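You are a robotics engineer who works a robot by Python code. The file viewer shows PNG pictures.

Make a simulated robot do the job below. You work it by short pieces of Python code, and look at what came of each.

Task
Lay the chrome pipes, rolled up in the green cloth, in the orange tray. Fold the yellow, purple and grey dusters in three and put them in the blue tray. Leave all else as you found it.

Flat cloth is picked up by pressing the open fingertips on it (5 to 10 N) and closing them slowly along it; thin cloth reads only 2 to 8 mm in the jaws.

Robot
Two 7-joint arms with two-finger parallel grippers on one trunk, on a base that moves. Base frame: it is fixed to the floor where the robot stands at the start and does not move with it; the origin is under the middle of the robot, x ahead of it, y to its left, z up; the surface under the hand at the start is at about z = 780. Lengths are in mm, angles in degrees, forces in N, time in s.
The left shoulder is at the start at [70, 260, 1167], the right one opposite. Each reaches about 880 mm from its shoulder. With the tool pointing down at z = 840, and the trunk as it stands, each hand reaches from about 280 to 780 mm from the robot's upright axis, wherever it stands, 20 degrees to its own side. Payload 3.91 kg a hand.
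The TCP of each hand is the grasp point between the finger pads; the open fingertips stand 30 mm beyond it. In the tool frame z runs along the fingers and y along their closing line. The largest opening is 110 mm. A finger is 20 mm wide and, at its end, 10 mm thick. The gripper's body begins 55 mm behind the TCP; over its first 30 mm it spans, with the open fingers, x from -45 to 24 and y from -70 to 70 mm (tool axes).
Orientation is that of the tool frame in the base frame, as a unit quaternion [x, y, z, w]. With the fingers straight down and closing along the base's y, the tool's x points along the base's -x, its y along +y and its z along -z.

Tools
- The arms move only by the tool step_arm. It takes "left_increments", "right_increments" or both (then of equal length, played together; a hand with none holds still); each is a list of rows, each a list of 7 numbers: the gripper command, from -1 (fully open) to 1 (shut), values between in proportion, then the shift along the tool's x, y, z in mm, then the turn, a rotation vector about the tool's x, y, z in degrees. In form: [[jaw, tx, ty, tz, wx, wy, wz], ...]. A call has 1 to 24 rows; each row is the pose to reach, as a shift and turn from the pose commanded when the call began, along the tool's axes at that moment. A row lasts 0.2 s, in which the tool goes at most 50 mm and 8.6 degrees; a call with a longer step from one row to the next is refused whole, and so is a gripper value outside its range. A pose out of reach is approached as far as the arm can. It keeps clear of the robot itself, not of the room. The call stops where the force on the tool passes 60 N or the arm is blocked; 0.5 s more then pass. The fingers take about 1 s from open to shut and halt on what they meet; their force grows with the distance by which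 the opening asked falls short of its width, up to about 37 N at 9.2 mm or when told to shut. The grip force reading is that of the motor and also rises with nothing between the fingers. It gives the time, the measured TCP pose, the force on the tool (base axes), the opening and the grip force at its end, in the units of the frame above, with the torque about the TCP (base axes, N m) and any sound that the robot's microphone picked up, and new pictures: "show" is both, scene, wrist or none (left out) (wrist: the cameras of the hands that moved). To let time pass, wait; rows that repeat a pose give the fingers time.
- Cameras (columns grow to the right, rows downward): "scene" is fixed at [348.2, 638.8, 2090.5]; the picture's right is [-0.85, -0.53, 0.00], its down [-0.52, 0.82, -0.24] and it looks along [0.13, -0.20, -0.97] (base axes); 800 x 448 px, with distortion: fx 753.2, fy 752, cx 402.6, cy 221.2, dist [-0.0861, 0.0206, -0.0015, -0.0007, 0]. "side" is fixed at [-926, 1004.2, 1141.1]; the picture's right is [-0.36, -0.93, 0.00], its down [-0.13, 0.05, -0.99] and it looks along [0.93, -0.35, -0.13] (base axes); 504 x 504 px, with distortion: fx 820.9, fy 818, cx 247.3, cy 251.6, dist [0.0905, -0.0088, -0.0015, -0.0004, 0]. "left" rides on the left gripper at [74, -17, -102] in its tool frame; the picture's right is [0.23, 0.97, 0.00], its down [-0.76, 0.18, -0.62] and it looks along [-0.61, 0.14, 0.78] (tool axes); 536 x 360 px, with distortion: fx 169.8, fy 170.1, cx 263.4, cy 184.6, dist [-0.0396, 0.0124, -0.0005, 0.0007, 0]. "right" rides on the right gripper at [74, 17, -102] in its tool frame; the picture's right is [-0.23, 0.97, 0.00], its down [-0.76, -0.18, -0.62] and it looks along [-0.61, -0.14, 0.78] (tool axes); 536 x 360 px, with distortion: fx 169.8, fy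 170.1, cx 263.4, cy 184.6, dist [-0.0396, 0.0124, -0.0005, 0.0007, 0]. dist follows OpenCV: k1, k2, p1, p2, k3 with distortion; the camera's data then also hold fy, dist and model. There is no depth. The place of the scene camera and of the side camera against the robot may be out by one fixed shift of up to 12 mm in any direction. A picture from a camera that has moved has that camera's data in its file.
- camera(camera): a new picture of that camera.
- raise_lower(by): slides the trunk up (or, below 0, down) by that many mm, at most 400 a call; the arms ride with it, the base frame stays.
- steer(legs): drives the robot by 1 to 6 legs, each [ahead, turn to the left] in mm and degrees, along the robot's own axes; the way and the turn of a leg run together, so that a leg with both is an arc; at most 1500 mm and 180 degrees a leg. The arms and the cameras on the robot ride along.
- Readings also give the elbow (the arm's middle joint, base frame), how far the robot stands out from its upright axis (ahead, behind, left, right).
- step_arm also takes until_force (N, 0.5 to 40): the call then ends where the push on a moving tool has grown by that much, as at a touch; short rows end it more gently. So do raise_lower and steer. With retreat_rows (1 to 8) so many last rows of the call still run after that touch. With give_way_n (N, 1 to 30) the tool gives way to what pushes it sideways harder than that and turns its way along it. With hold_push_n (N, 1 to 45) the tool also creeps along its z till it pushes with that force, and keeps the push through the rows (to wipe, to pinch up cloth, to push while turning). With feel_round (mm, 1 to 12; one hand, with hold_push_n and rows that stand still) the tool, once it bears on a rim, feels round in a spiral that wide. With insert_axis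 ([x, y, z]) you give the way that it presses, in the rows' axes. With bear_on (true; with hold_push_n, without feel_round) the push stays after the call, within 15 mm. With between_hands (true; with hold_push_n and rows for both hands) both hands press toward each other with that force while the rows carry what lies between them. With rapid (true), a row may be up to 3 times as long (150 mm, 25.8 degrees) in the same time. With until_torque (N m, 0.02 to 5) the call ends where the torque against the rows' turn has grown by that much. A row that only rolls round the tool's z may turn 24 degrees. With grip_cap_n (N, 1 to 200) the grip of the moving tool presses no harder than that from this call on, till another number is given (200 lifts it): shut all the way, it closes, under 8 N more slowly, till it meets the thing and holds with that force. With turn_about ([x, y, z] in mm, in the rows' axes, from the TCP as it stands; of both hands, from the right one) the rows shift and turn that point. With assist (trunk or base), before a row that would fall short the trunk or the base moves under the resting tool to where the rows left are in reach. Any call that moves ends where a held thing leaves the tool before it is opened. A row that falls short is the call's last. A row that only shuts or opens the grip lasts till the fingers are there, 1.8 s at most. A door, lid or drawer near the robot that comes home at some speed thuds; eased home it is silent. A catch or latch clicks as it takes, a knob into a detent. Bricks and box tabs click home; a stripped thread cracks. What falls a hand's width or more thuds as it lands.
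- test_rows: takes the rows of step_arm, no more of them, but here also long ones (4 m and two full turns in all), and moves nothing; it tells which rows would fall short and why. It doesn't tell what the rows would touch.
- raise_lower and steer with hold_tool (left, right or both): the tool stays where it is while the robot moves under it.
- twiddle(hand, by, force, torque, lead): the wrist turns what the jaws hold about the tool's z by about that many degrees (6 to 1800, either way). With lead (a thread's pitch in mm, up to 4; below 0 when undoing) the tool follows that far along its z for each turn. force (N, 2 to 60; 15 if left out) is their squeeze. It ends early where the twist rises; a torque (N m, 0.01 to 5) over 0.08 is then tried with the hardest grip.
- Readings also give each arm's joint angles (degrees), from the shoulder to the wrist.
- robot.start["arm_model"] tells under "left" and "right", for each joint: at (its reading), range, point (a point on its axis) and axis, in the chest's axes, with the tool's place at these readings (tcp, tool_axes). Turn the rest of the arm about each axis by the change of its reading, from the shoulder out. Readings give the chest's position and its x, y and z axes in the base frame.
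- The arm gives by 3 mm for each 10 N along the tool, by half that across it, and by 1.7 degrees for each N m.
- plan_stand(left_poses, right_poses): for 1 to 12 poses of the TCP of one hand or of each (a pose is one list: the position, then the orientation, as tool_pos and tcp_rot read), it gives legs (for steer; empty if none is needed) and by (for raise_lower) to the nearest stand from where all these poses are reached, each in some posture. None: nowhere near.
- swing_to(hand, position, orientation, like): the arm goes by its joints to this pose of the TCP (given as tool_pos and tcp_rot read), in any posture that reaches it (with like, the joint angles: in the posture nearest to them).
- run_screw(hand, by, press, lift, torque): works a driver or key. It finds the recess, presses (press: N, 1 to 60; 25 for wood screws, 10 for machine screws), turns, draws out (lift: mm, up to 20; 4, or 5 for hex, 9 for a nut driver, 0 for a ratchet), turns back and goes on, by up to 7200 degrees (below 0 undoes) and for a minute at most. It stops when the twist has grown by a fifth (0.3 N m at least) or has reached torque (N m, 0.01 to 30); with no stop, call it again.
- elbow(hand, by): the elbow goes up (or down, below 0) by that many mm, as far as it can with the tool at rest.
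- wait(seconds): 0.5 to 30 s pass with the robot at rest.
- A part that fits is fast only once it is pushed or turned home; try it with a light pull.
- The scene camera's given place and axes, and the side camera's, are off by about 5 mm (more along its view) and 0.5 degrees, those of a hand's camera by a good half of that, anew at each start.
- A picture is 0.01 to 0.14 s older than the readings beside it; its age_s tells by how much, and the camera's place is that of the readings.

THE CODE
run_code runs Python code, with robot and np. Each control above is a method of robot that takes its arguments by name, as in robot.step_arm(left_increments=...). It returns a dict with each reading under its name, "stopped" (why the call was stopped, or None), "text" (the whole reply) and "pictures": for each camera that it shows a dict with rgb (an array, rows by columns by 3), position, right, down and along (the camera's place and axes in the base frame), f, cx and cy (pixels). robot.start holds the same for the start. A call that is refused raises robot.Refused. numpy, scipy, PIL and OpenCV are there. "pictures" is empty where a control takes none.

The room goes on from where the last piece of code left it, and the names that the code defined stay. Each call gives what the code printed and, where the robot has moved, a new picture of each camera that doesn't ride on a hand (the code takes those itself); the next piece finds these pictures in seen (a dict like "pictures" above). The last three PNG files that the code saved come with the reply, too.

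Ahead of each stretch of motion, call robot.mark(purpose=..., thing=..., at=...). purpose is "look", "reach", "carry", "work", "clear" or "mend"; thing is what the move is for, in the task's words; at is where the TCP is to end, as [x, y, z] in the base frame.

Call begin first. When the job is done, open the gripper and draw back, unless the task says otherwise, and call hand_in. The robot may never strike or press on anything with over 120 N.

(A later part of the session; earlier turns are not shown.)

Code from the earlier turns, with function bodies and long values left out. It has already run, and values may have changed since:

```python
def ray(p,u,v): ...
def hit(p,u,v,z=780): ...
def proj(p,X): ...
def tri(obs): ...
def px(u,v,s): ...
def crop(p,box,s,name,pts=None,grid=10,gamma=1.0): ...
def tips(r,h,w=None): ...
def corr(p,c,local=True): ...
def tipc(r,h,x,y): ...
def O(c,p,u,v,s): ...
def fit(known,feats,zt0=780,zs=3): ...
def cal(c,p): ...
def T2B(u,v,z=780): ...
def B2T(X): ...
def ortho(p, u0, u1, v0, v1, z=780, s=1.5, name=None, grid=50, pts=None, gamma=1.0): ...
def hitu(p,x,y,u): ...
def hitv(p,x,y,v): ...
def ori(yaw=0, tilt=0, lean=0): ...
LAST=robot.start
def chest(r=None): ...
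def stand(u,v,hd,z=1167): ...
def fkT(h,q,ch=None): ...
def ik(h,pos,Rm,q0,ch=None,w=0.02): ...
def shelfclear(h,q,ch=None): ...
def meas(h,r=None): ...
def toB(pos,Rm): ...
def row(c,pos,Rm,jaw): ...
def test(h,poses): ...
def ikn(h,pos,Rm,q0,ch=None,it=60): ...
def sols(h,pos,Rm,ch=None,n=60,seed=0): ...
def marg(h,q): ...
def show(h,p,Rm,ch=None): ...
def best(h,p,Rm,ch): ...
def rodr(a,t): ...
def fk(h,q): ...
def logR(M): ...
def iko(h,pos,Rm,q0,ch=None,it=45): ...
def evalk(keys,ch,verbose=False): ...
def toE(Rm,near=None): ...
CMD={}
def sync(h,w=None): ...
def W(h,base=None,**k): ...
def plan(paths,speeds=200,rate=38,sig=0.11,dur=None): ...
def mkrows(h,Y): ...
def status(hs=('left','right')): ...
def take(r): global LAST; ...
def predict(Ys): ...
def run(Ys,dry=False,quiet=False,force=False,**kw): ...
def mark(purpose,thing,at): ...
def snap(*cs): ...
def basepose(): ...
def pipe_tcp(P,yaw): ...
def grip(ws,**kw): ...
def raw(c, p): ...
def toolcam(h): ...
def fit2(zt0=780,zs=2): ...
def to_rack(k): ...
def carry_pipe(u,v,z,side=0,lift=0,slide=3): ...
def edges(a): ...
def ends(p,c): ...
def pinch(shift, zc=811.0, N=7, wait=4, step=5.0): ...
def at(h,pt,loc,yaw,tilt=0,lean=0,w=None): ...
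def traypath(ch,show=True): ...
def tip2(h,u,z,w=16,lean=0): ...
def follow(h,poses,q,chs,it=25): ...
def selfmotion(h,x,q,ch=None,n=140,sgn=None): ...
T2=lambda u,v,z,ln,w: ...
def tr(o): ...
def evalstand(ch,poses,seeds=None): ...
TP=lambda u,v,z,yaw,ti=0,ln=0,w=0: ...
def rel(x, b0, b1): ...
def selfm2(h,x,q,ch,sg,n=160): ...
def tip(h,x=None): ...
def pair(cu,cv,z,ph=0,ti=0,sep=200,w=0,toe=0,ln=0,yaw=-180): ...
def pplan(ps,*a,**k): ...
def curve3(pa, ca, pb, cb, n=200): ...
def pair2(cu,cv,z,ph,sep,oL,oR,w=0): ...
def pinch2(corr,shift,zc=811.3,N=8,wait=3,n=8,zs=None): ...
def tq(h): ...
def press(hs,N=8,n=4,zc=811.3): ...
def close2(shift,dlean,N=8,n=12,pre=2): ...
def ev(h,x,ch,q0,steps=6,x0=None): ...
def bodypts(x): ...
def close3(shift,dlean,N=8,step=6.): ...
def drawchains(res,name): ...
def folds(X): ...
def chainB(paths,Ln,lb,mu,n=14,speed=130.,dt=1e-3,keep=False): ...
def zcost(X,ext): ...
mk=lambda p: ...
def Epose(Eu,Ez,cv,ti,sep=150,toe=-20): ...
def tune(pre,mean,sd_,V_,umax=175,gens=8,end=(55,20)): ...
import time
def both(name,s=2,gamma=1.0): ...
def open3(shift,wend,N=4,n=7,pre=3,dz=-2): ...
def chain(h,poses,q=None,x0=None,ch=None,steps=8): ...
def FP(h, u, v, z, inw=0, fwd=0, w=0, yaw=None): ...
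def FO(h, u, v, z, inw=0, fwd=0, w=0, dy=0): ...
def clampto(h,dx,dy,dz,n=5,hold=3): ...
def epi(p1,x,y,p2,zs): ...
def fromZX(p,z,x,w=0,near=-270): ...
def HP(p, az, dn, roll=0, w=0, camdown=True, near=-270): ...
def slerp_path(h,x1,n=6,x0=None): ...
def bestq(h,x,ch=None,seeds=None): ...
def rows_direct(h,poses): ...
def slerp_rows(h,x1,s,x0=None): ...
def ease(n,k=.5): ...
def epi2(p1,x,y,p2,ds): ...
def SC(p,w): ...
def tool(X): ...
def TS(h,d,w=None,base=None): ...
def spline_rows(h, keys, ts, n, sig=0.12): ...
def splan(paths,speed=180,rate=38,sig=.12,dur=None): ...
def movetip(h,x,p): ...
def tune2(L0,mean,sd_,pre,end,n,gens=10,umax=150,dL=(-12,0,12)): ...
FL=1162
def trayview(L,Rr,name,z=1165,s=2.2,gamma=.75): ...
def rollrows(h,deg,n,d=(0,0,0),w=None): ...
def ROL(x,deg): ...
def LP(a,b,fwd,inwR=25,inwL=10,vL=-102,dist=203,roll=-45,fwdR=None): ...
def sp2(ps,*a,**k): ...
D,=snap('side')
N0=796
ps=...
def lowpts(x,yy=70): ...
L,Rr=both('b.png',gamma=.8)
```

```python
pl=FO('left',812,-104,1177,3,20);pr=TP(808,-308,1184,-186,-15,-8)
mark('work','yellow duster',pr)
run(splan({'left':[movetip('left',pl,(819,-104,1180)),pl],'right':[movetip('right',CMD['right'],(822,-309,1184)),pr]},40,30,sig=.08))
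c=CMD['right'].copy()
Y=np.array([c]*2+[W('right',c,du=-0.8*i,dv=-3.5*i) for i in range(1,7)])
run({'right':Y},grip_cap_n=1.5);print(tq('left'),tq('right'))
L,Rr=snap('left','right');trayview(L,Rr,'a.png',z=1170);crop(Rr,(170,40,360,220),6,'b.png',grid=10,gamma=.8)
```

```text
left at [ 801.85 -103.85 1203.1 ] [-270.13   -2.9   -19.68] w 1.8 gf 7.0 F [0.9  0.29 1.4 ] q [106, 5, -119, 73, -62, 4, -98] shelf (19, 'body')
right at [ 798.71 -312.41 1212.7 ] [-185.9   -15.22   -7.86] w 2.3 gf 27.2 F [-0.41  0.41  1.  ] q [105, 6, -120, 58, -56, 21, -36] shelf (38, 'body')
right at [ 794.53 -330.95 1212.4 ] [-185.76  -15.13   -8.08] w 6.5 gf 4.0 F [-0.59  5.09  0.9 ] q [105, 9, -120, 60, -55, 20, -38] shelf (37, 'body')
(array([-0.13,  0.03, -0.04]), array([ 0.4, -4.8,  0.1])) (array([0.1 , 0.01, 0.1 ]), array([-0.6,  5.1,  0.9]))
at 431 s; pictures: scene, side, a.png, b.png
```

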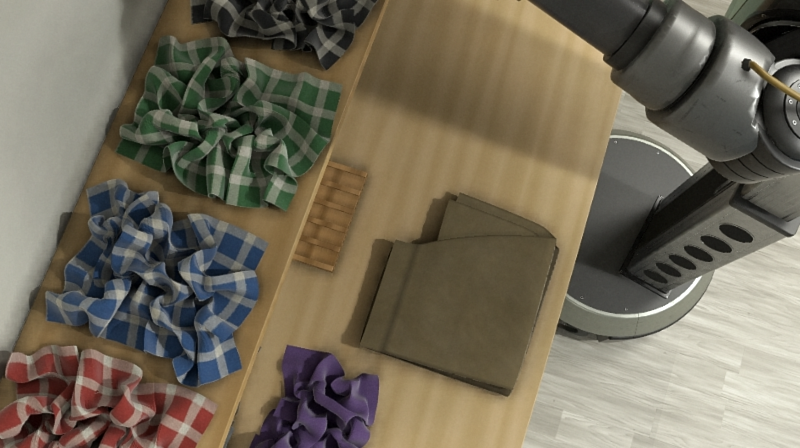

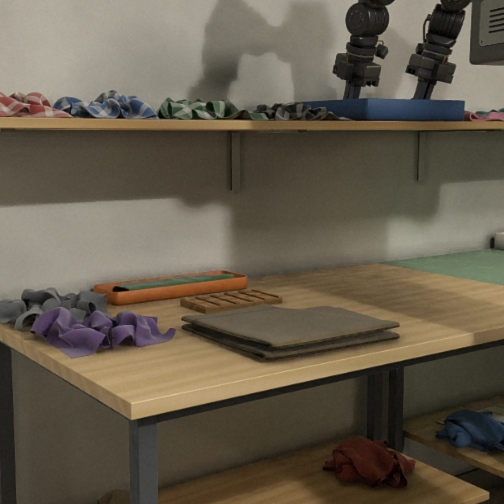

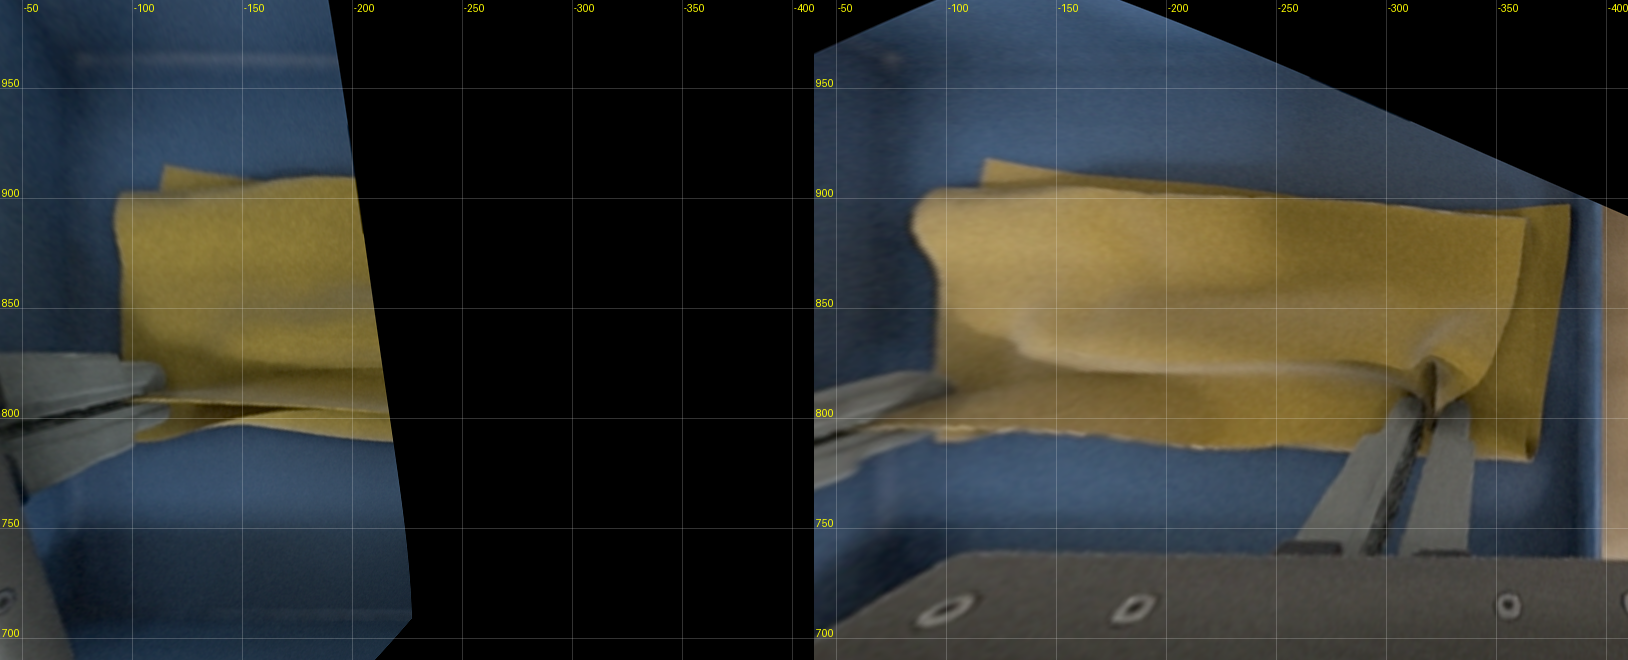

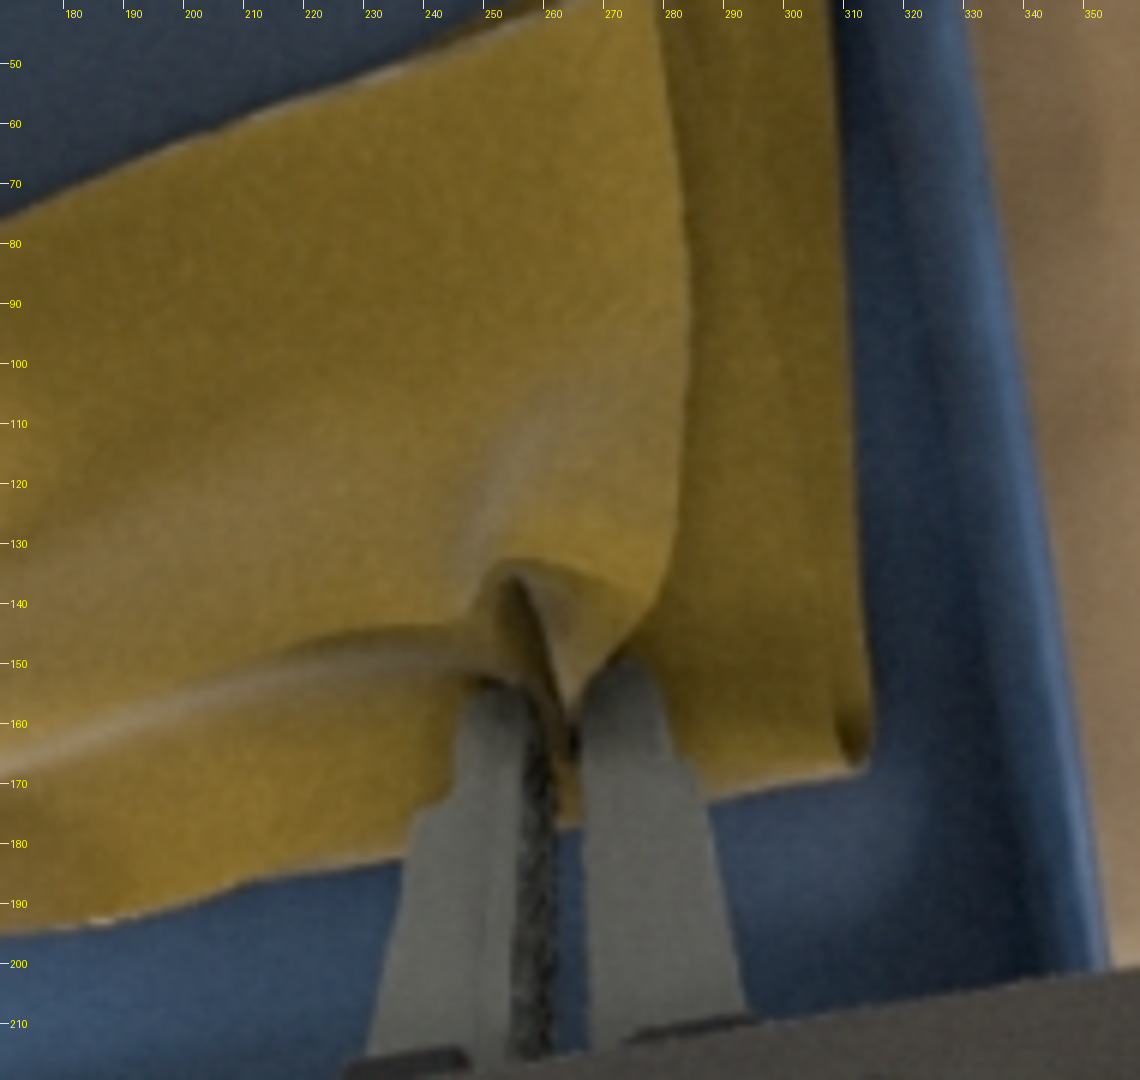

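```python
c=CMD['right'].copy()
Y=np.array([c]*2+[W('right',c,du=-1*i,dv=-2.5*i,dz=-0.5*i,dlean=0.5*i) for i in range(1,6)]);Y=np.vstack([Y,Y[-1:]])
mark('work','yellow duster',Y[-1])
run({'right':Y},grip_cap_n=1.0);print(tq('left'),tq('right'),LAST['left_grip_width'])
L,Rr=snap('left','right');trayview(L,Rr,'a.png',z=1170);crop(Rr,(170,40,360,220),6,'b.png',grid=10,gamma=.8)
```

```text
STOPPED stopped in row 8 (right hand): the held thing left the tool; the commanded pose is now the measured one
right at [ 789.54 -345.27 1209.6 ] [-185.76  -15.16   -5.52] w 0.0 gf 1.3 F [-0.07  0.53  0.7 ] q [105, 10, -121, 61, -56, 19, -38] shelf (37, 'body')
(array([-0.02,  0.01, -0.01]), array([ 0.2, -0. ,  0.2])) (array([-0.09,  0.04, -0.01]), array([-0.1,  0.5,  0.7])) 1.8
at 433 s; pictures: scene, side, a.png, b.png
```

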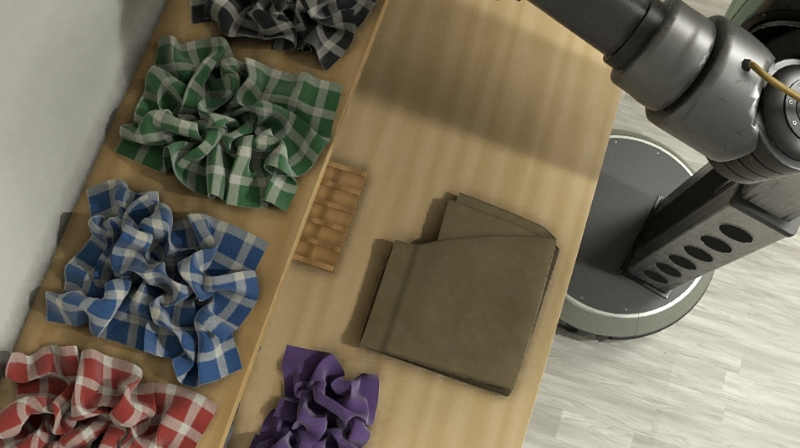

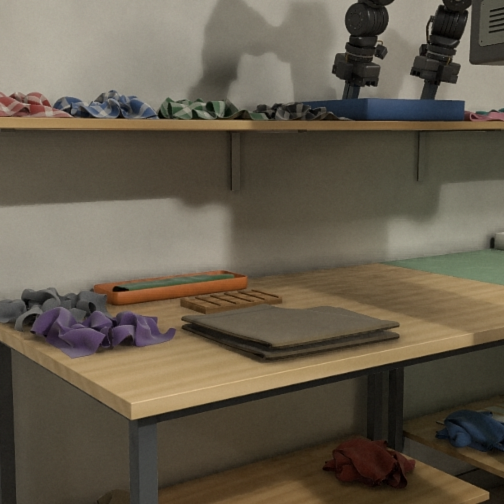

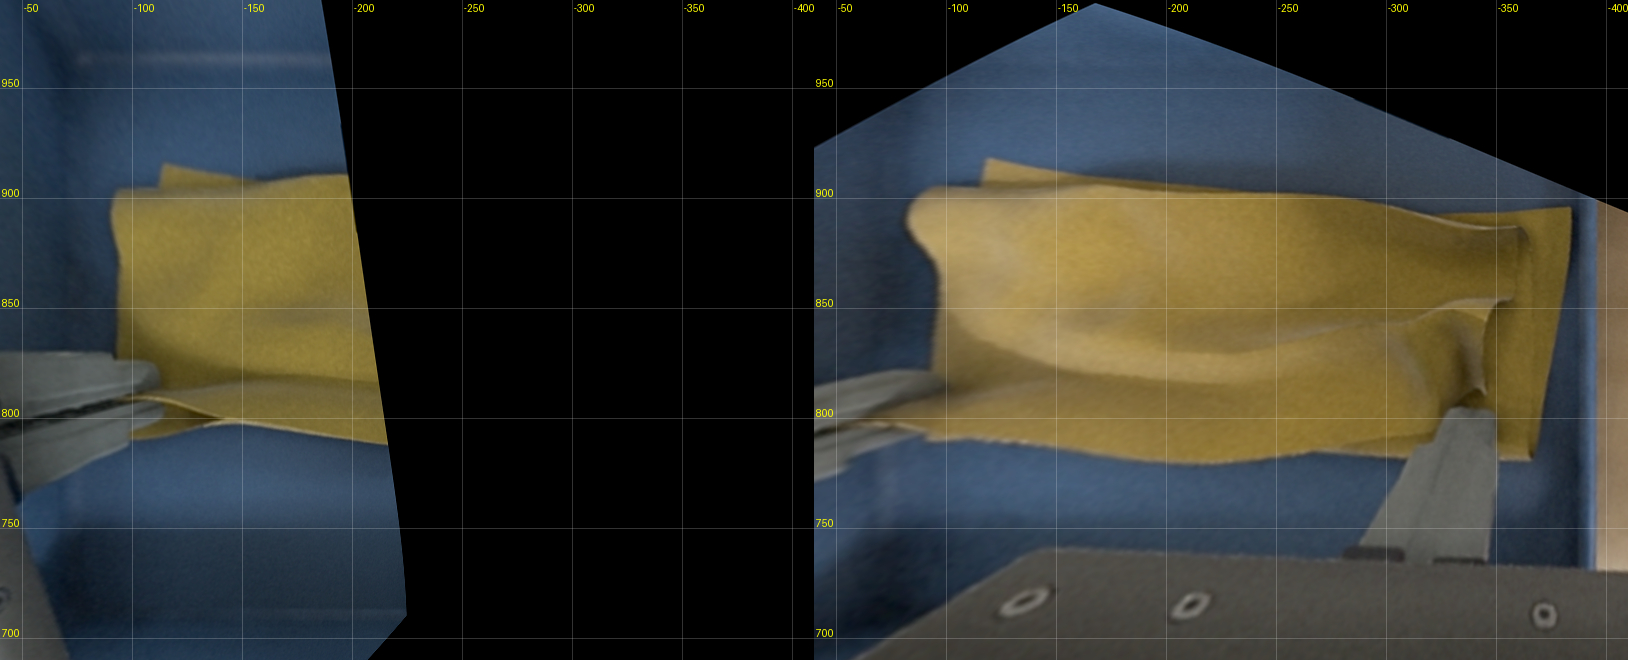

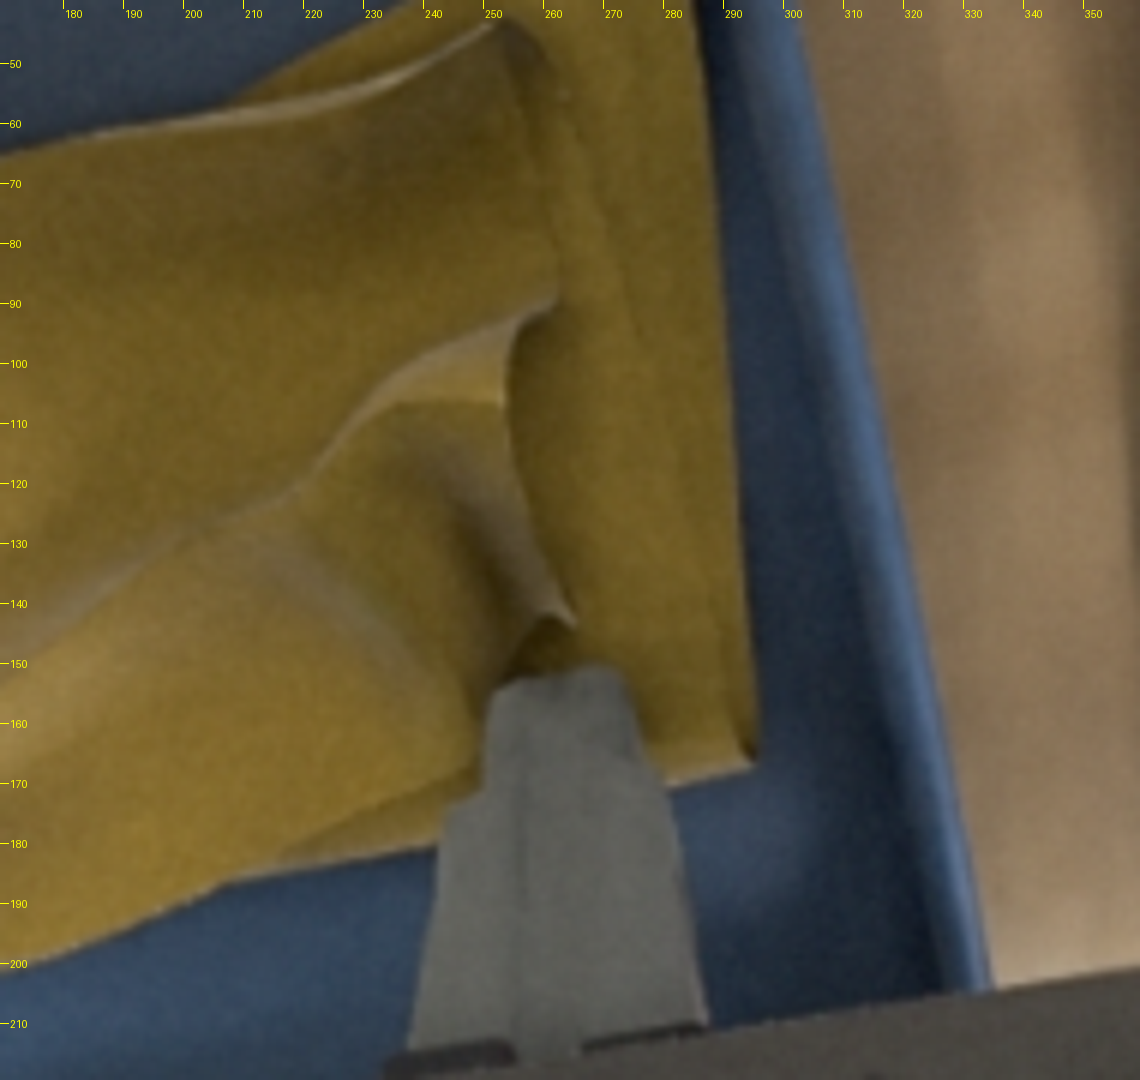

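```python
CMD['right'][6]=0
cr=CMD['right'].copy();mv=lambda p:movetip('right',cr,p)
PR=[mv((805,-340,1200)),mv((860,-330,1198)),mv((866,-332,1175)),mv((800,-350,1174)),mv((790,-348,1200))]
mark('work','yellow duster',PR[-2])
run(splan({'right':PR},[90,110,70,55,80],38,sig=.07),grip_cap_n=200)
cl=CMD['left'].copy()
def ml(p,w):
    x=movetip('left',cl,p);x[6]=w;return x
PL=[ml((803,-104,1178),18),ml((786,-104,1186),18),ml((778,-106,1215),18),FO('left',790,-125,1290,12,20,30)]
PR=[CMD['right'].copy(),CMD['right'].copy(),mv((788,-340,1225)),TP(795,-300,1290,-186,-18,-5,0)]
mark('clear','yellow duster',PL[-1])
run(splan({'left':PL,'right':PR},[40,50,90,140],38,sig=.07,dur=[.7,0,0,0]))
L,Rr=both('b.png',gamma=.8);trayview(L,Rr,'a.png',z=1168)
```

```text
right at [ 782.21 -350.36 1228.8 ] [-185.63  -15.28   -5.61] w 0.0 gf 1.2 F [-0.24  0.27  0.9 ] q [103, 12, -110, 61, -66, 13, -44] shelf (56, 'body')
left at [ 780.64 -119.61 1316.  ] [-270.15  -12.01  -19.67] w 30.7 gf 0.1 F [ 0.41  0.   -0.2 ] q [116, 10, -110, 80, -64, 10, -97] shelf (129, 'body')
right at [ 785.28 -301.36 1318.9 ] [-186.01  -17.9    -5.15] w 0.0 gf 1.7 F [-0.32  0.39  0.7 ] q [111, 7, -107, 59, -72, 16, -41] shelf (145, 'body')
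at 440 s; pictures: scene, side, b.png, a.png
```

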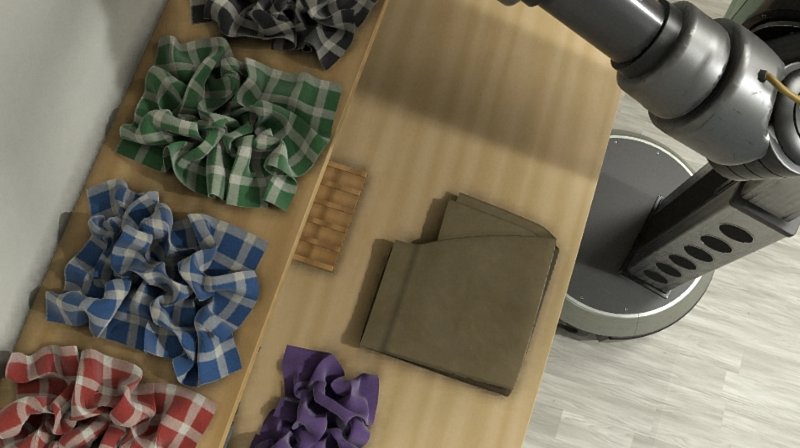

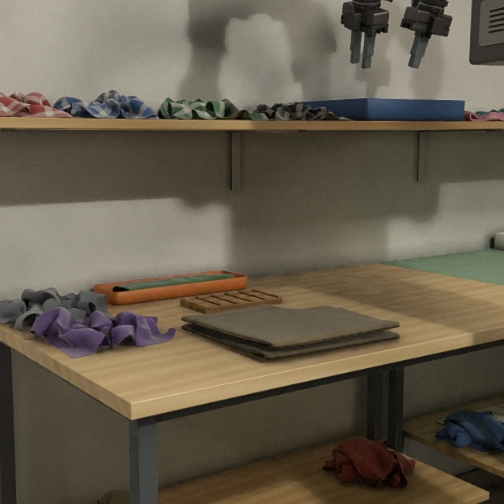

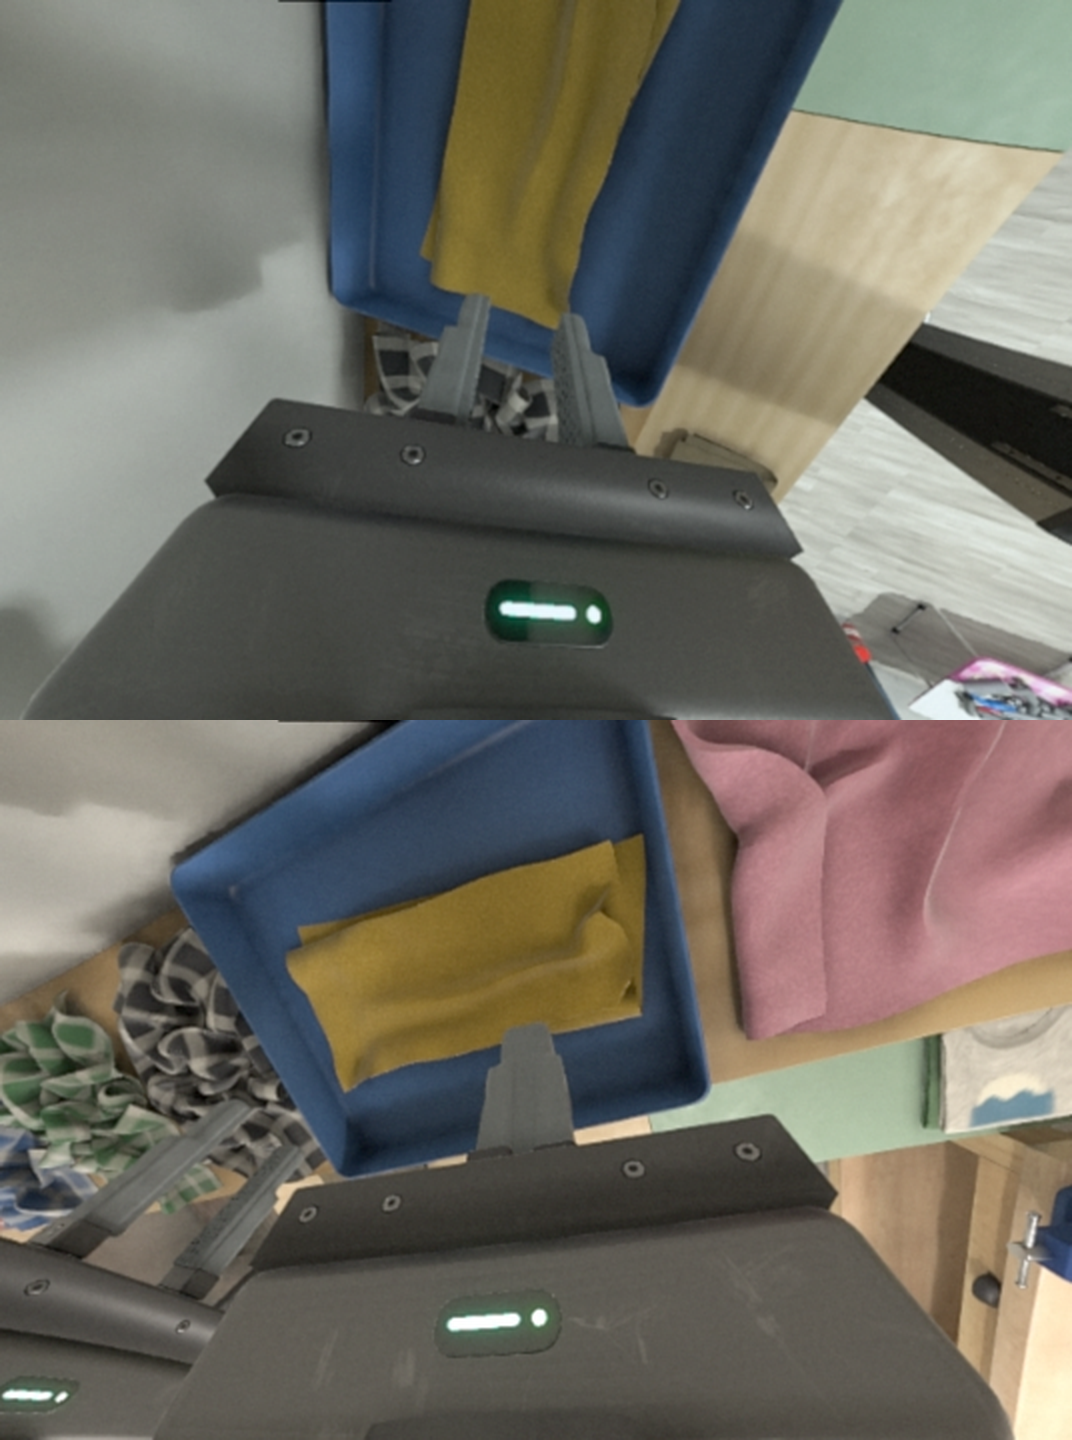

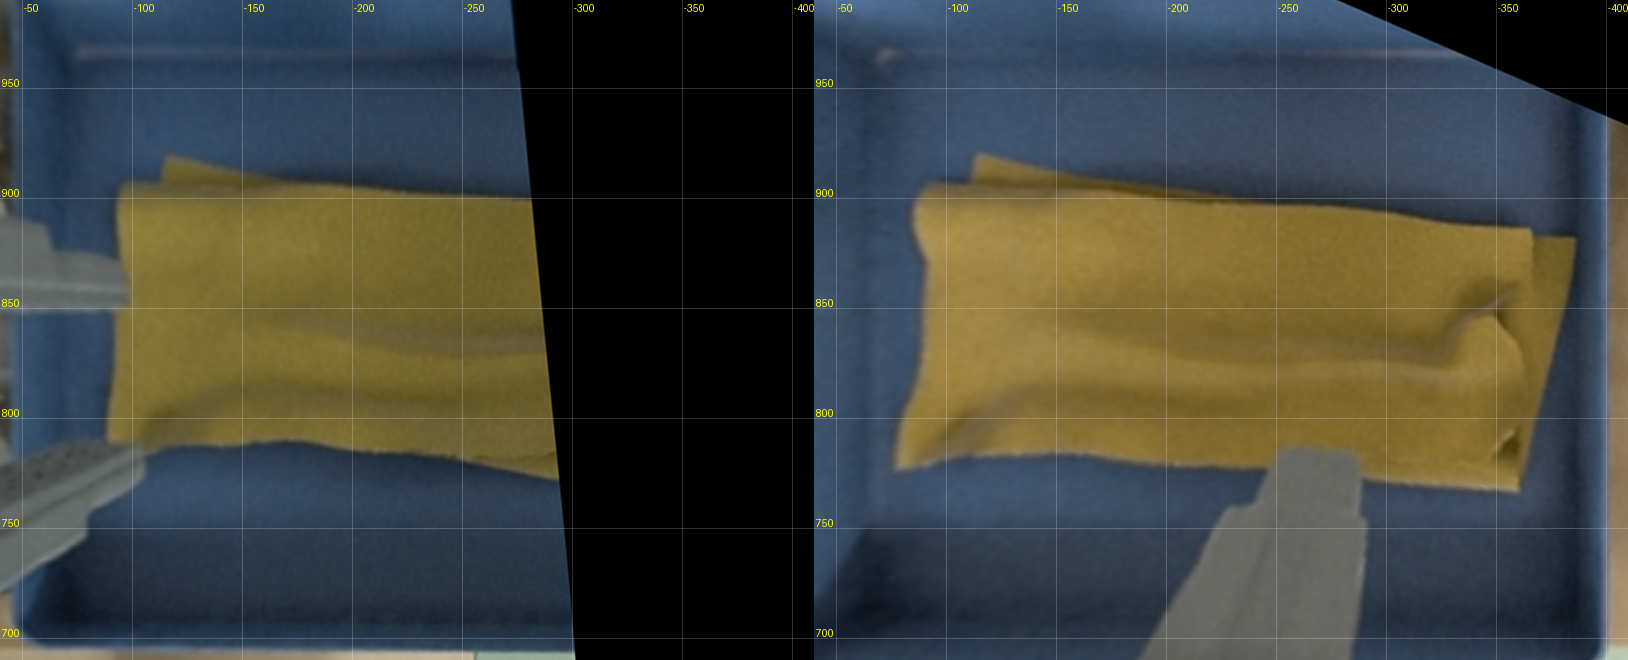

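```python
S,D=snap('scene','side')
ortho(S,480,800,440,700,z=785,s=4,name='a.png',gamma=.6,grid=20)
crop(D,(0,270,200,380),7,'b.png',grid=10,gamma=.7)
```

```text
at 440 s; pictures: a.png, b.png
```

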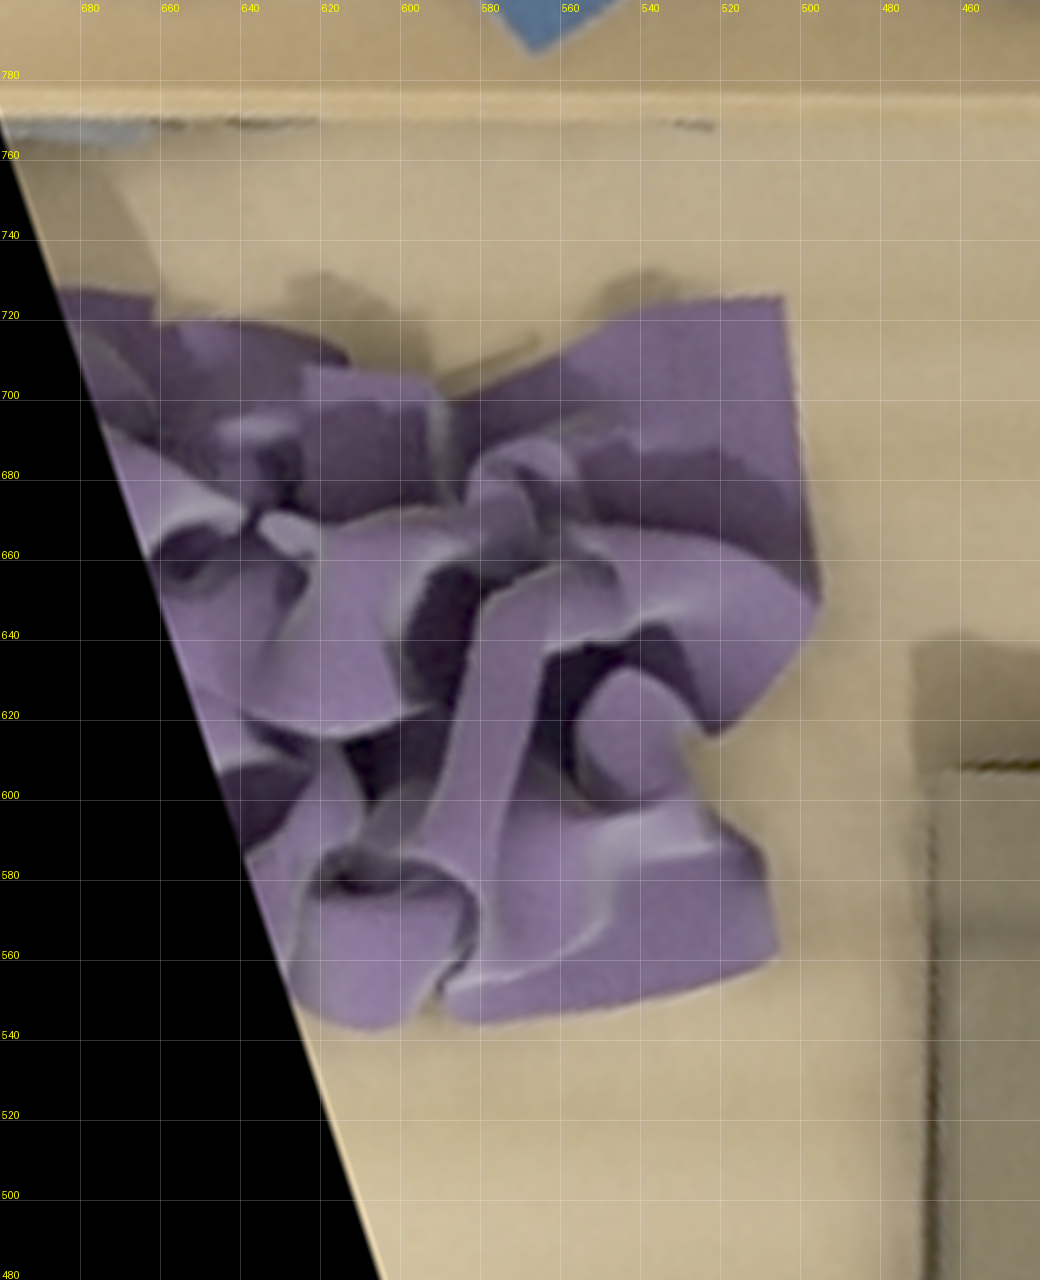

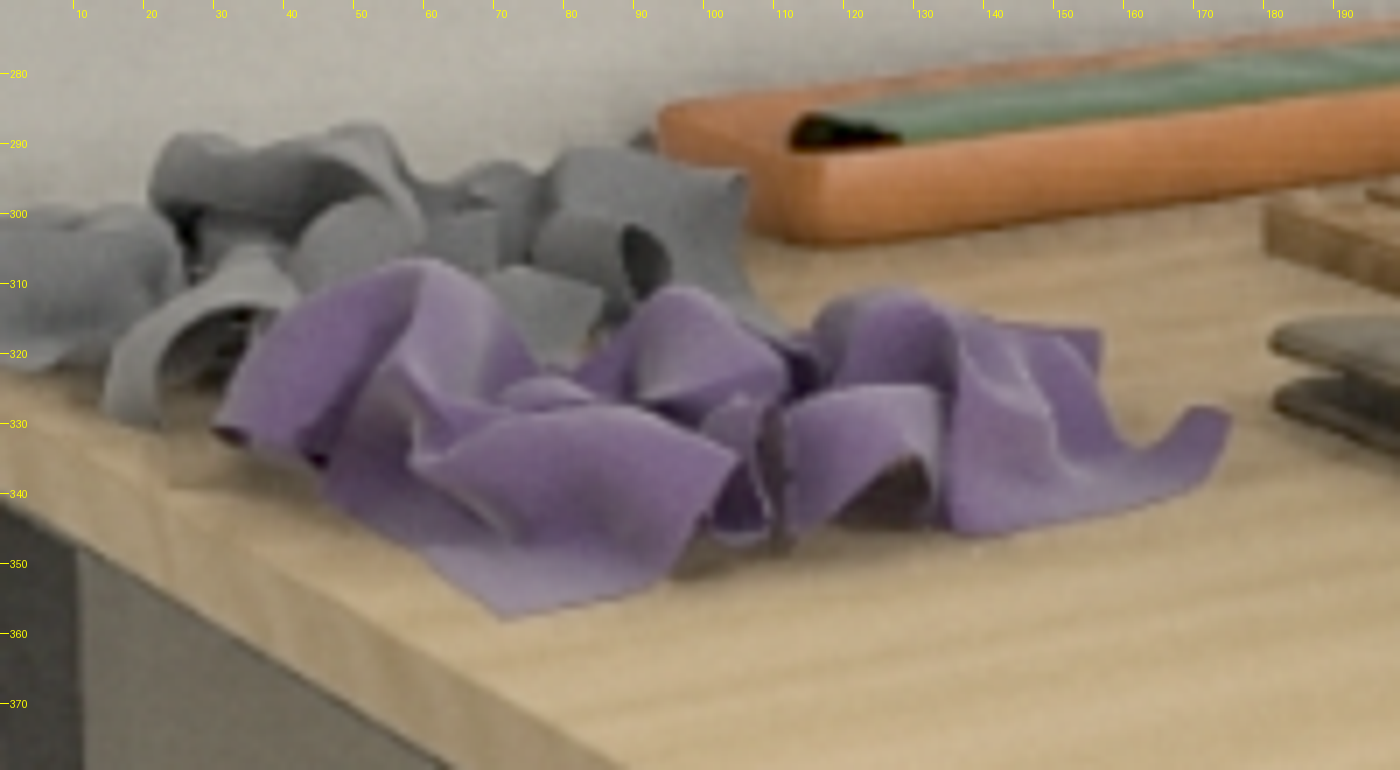

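```python
def evs(h,x,ch):
    b=(-999,None)
    for s in ([100,10,-115,70,-50,0,-20],[100,10,-115,70,-50,0,100],[100,10,-115,70,-50,0,-130]):
        q,e=iko(h,x[:3],ori(*x[3:6]),s,ch,it=35);m=marg(h,q) if e<1 else -99
        if m>b[0]: b=(m,q)
    return b[0],shelfclear(h,b[1],ch)[0],int(b[1][6])
for (u,v) in ((75,60),(62,120),(56,204)):
  for hd in (35,50,65):
    for z in (1150,1250):
        ch=stand(u,v,hd,z)
        print((u,v,hd,z),'L',evs('left',TP(575,512,781,-172,-8),ch),'R',evs('right',TP(702,535,781,-175,-15),ch),'greyR',evs('right',TP(790,545,781,-180,-35),ch),'greyL',evs('left',TP(790,545,781,-180,-35),ch))
```

```text
(75, 60, 35, 1150) L (24, 130, -58) R (-99, 119, 58) greyR (-99, 147, 71) greyL (-99, 129, -27)
(75, 60, 35, 1250) L (18, 126, -69) R (-99, 116, 59) greyR (-99, 130, 75) greyL (-99, 124, -30)
(75, 60, 50, 1150) L (-18, 154, -37) R (-38, 101, 42) greyR (-99, 121, 73) greyL (-99, 140, -27)
(75, 60, 50, 1250) L (-99, 162, -12) R (-99, 94, 61) greyR (-99, 109, 78) greyL (-99, 141, -29)
(75, 60, 65, 1150) L (-99, 178, -14) R (18, 53, 2) greyR (24, 63, -40) greyL (-99, 163, -23)
(75, 60, 65, 1250) L (-99, 189, -14) R (21, 63, -3) greyR (22, 106, -96) greyL (-99, 164, -24)
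(62, 120, 35, 1150) L (18, 131, -52) R (-99, 106, 55) greyR (-99, 133, 69) greyL (-99, 129, -21)
(62, 120, 35, 1250) L (14, 126, -63) R (-99, 106, 57) greyR (-99, 123, 74) greyL (-99, 126, -24)
(62, 120, 50, 1150) L (-13, 154, -37) R (18, 71, -6) greyR (28, 113, -88) greyL (-99, 140, -22)
(62, 120, 50, 1250) L (-99, 161, -6) R (24, 89, -96) greyR (-99, 102, 76) greyL (-99, 143, -23)
(62, 120, 65, 1150) L (-99, 179, -7) R (19, 15, 9) greyR (16, 35, 5) greyL (-99, 157, -20)
(62, 120, 65, 1250) L (-99, 194, -7) R (23, 27, 1) greyR (32, 51, -40) greyL (-99, 159, -21)
(56, 204, 35, 1150) L (12, 130, -43) R (9, 77, -8) greyR (17, 118, -95) greyL (-99, 129, -12)
(56, 204, 35, 1250) L (8, 124, -56) R (14, 92, -104) greyR (-99, 112, 72) greyL (-99, 127, -14)
(56, 204, 50, 1150) L (-17, 154, -36) R (20, 29, 6) greyR (18, 47, 0) greyL (-99, 142, -10)
(56, 204, 50, 1250) L (-99, 157, 0) R (23, 32, -3) greyR (39, 68, -54) greyL (-99, 144, -13)
(56, 204, 65, 1150) L (-99, 176, -3) R (18, -26, 14) greyR (16, -14, 15) greyL (-99, 164, -9)
(56, 204, 65, 1250) L (-99, 190, -3) R (24, -17, 7) greyR (23, -1, 3) greyL (-99, 180, -10)
at 440 s; pictures: none, as the robot has not moved
```

```python
for (u,v) in ((64,150),(60,180),(56,204),(56,240)):
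  for hd in (30,36,42):
    for z in (1170,1240):
        ch=stand(u,v,hd,z)
        print((u,v,hd,z),'L',evs('left',TP(575,512,781,-170,-12),ch),evs('left',TP(490,515,781,-180,-12),ch),'R',evs('right',TP(702,535,781,-175,-20),ch),'greyR',evs('right',TP(790,545,781,-180,-35),ch))
```

```text
(64, 150, 30, 1170) L (26, 141, -40) (28, 215, -41) R (-99, 118, 57) greyR (-99, 134, 69)
(64, 150, 30, 1240) L (26, 137, -48) (29, 211, -49) R (-99, 120, 59) greyR (-99, 128, 72)
(64, 150, 36, 1170) L (18, 144, -46) (28, 218, -45) R (11, 106, -97) greyR (-99, 123, 70)
(64, 150, 36, 1240) L (17, 140, -56) (28, 215, -53) R (-99, 109, 60) greyR (-99, 119, 73)
(64, 150, 42, 1170) L (8, 146, -54) (23, 221, -50) R (20, 59, -55) greyR (12, 124, -108)
(64, 150, 42, 1240) L (4, 145, -61) (23, 218, -59) R (19, 96, -91) greyR (-99, 112, 74)
(60, 180, 30, 1170) L (24, 141, -37) (27, 214, -36) R (6, 113, -105) greyR (-99, 127, 67)
(60, 180, 30, 1240) L (23, 136, -46) (28, 209, -45) R (-99, 114, 57) greyR (-99, 123, 71)
(60, 180, 36, 1170) L (15, 143, -44) (27, 217, -41) R (16, 77, -69) greyR (-99, 112, 69)
(60, 180, 36, 1240) L (14, 139, -54) (27, 213, -50) R (14, 103, -98) greyR (-99, 117, 72)
(60, 180, 42, 1170) L (6, 143, -55) (20, 220, -47) R (19, 71, -4) greyR (25, 104, -81)
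(60, 180, 42, 1240) L (2, 145, -59) (20, 216, -56) R (19, 47, -44) greyR (-99, 106, 73)
(56, 204, 30, 1170) L (21, 141, -35) (27, 213, -33) R (11, 94, -85) greyR (-99, 123, 66)
(56, 204, 30, 1240) L (21, 136, -44) (28, 208, -42) R (6, 114, -115) greyR (-99, 121, 70)
(56, 204, 36, 1170) L (13, 143, -42) (25, 217, -38) R (14, 74, -11) greyR (18, 117, -96)
(56, 204, 36, 1240) L (11, 139, -52) (25, 212, -47) R (19, 80, -77) greyR (-99, 107, 72)
(56, 204, 42, 1170) L (3, 145, -50) (17, 220, -44) R (19, 64, 0) greyR (29, 77, -56)
(56, 204, 42, 1240) L (-1, 145, -56) (17, 215, -54) R (22, 60, -11) greyR (25, 106, -91)
(56, 240, 30, 1170) L (18, 140, -31) (26, 212, -28) R (12, 55, -26) greyR (14, 117, -97)
(56, 240, 30, 1240) L (17, 134, -41) (27, 206, -37) R (16, 77, -76) greyR (-99, 114, 69)
(56, 240, 36, 1170) L (10, 140, -40) (21, 215, -34) R (20, 65, -2) greyR (25, 78, -58)
(56, 240, 36, 1240) L (8, 137, -49) (21, 210, -43) R (21, 58, -14) greyR (21, 93, -81)
(56, 240, 42, 1170) L (0, 144, -47) (14, 218, -40) R (20, 46, 4) greyR (20, 54, -9)
(56, 240, 42, 1240) L (-3, 139, -65) (14, 213, -50) R (22, 48, -3) greyR (33, 75, -60)
at 440 s; pictures: none, as the robot has not moved
```

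```python
b0=basepose();b1=np.array([58,204,38.]);print(b0)
cl_=rel(TP(455,560,1300,-172,-14,0,40),b1,b0);cr_=rel(TP(555,385,1300,-172,-20,0,46),b1,b0)
print(cl_.round(),cr_.round());chain('left',[cl_]);chain('right',[cr_])
Ys=splan({'left':[cl_],'right':[cr_]},170,38,sig=.15);run(Ys,dry=True)
def simlegs(b,legs):
    b=np.array(b,float);out=[b.copy()]
    for a,t in legs:
        for i in range(20):
            hd=np.radians(b[2]+t/40);b+=np.array([a/20*np.cos(hd),a/20*np.sin(hd),t/20])
        out.append(b.copy())
    return np.round(out,1)
print(simlegs(b0,[[-136,-79],[-150,0],[0,129.4]]))
```

```text
[123.83 -52.82 -12.41]
[ 646. -127. 1329. -222.  -14.    0.   40.] [ 572. -314. 1328. -222.  -20.    0.   46.]
   left [ 651. -132. 1300.] [-222.  -14.    0.] m 26 28 q [129, 8, -116, 103, -56, 20, -23] elb [ 552.  145. 1653.] shelf (166, 'body')
   right [ 580. -320. 1300.] [-222.  -20.    0.] m 21 21 q [137, 12, -124, 120, -63, 15, 39] elb [ 391. -430. 1690.] shelf (191, 'body')
 predict left 9 rows; shelf (132, 'body') (132, 'body') margin 26 end q [ 129.    8. -116.  103.  -56.   20.  -23.]
 predict right 9 rows; shelf (145, 'body') (145, 'body') margin 21 end q [ 137.   12. -124.  120.  -63.   15.   39.]
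  every row is in reach
[[123.8 -52.8 -12.4]
 [ 46.4  46.  -91.4]
 [ 50.1 195.9 -91.4]
 [ 50.1 195.9  38. ]]
at 440 s; pictures: scene, side
```

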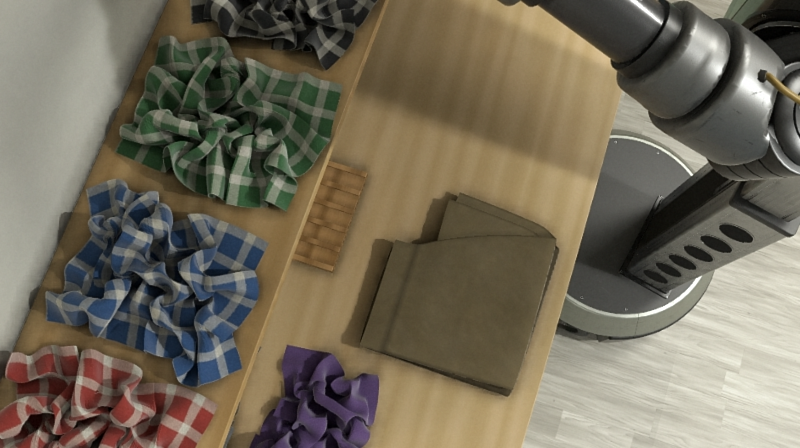

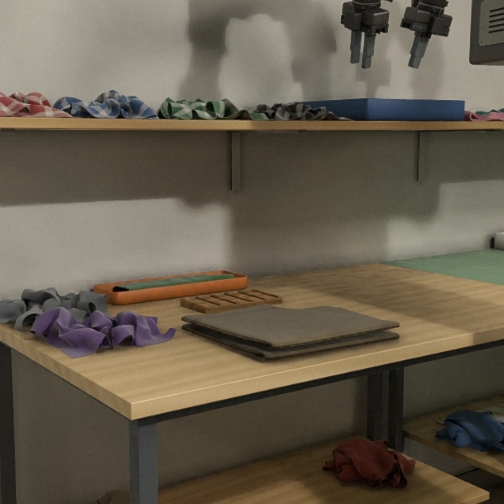

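```python
legs=[[-136,-81],[-156,0],[0,131.4]];print(simlegs(b0,legs))
mark('reach','purple duster',(575,512,811))
run(Ys)
def drive(legs,**kw):
    r=robot.steer(legs=legs,**kw);take(r)
    if r['stopped']: print('STOPPED',r['stopped'])
    for h in ('left','right'):
        sync(h)
    print('t',LAST['t'],'base',basepose().round(1));return r
def trunk(by,**kw):
    r=robot.raise_lower(by=by,**kw);take(r)
    if r['stopped']: print('STOPPED',r['stopped'])
    for h in ('left','right'): sync(h)
    print('t',LAST['t'],'chest',chest()[0].round());return r
r=drive(legs);status()
```

```text
[[123.8 -52.8 -12.4]
 [ 48.5  46.9 -93.4]
 [ 57.8 202.6 -93.4]
 [ 57.8 202.6  38. ]]
left at [ 646.93 -128.31 1328.4 ] [-222.52  -13.46    0.25] w 39.8 gf 0.1 F [ 0.56  0.17 -0.4 ] q [121, 10, -104, 101, -69, 16, -27] shelf (165, 'body')
right at [ 571.9  -313.92 1328.1 ] [-222.53  -20.26    0.19] w 46.0 gf 0.0 F [0.46 0.61 0.6 ] q [132, 14, -117, 119, -71, 14, 39] shelf (191, 'body')
t 452.3 base [ 58.4 202.5  36.7]
left at [ 457.27  545.04 1328.  ] [-173.51  -13.5     0.21] w 39.8 gf 0.0 F [ 0.15  0.17 -0.1 ] q [121, 10, -104, 101, -69, 16, -27] shelf (291, 'body')
right at [ 549.23  367.32 1328.3 ] [-173.24  -20.1     0.16] w 46.0 gf 0.0 F [0.05 1.02 0.4 ] q [132, 14, -117, 119, -71, 14, 39] shelf (226, 'body')
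at 452 s; pictures: scene, side
```

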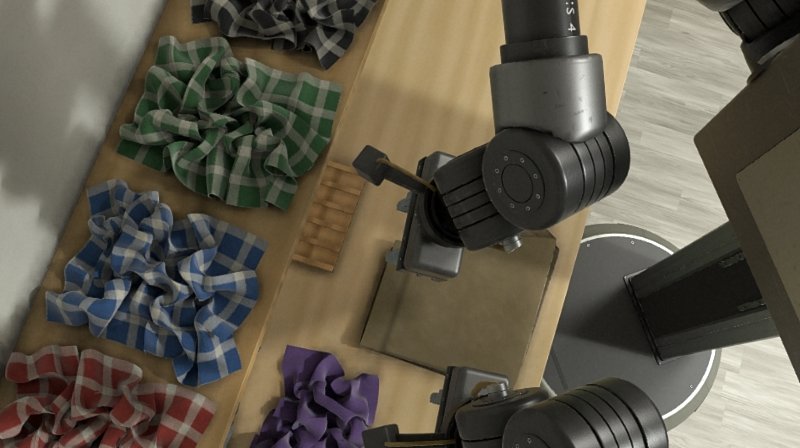

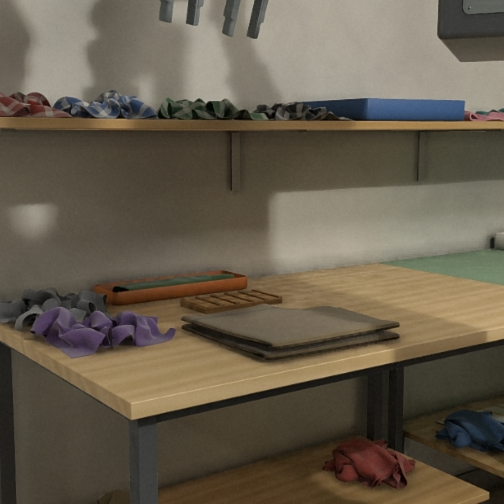

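```python
trunk(-246)
pl=TP(540,530,870,-170,-12,0,40);pr=TP(640,370,900,-175,-22,0,46)
Ys=splan({'left':[pl],'right':[pr]},190,38,sig=.15);predict(Ys);run(Ys)
L,Rr=both('b.png',gamma=.8)
ortho(L,480,800,460,740,z=783,s=3,name='a.png',gamma=.65,grid=20)
```

```text
t 456.0 chest [  61.  201. 1181.]
 predict left 8 rows; shelf (156, 'j5') (156, 'j5') margin 19 end q [ 102.   -4. -116.   80.  -59.    6.  -31.]
 predict right 8 rows; shelf (80, 'fore') (78, 'upper') margin 19 end q [ 112.   16. -128.  108.  -65.   -8.   30.]
left at [533.99 528.72 899.1 ] [-170.01  -11.95    0.07] w 39.8 gf 0.0 F [0.12 0.49 0.  ] q [100, -3, -114, 79, -61, 5, -33] shelf (156, 'j5')
right at [628.88 369.43 927.6 ] [-174.81  -21.97    0.07] w 46.0 gf 0.0 F [-0.32  1.21  0.4 ] q [111, 17, -125, 108, -68, -8, 30] shelf (70, 'upper')
at 458 s; pictures: scene, side, b.png, a.png
```

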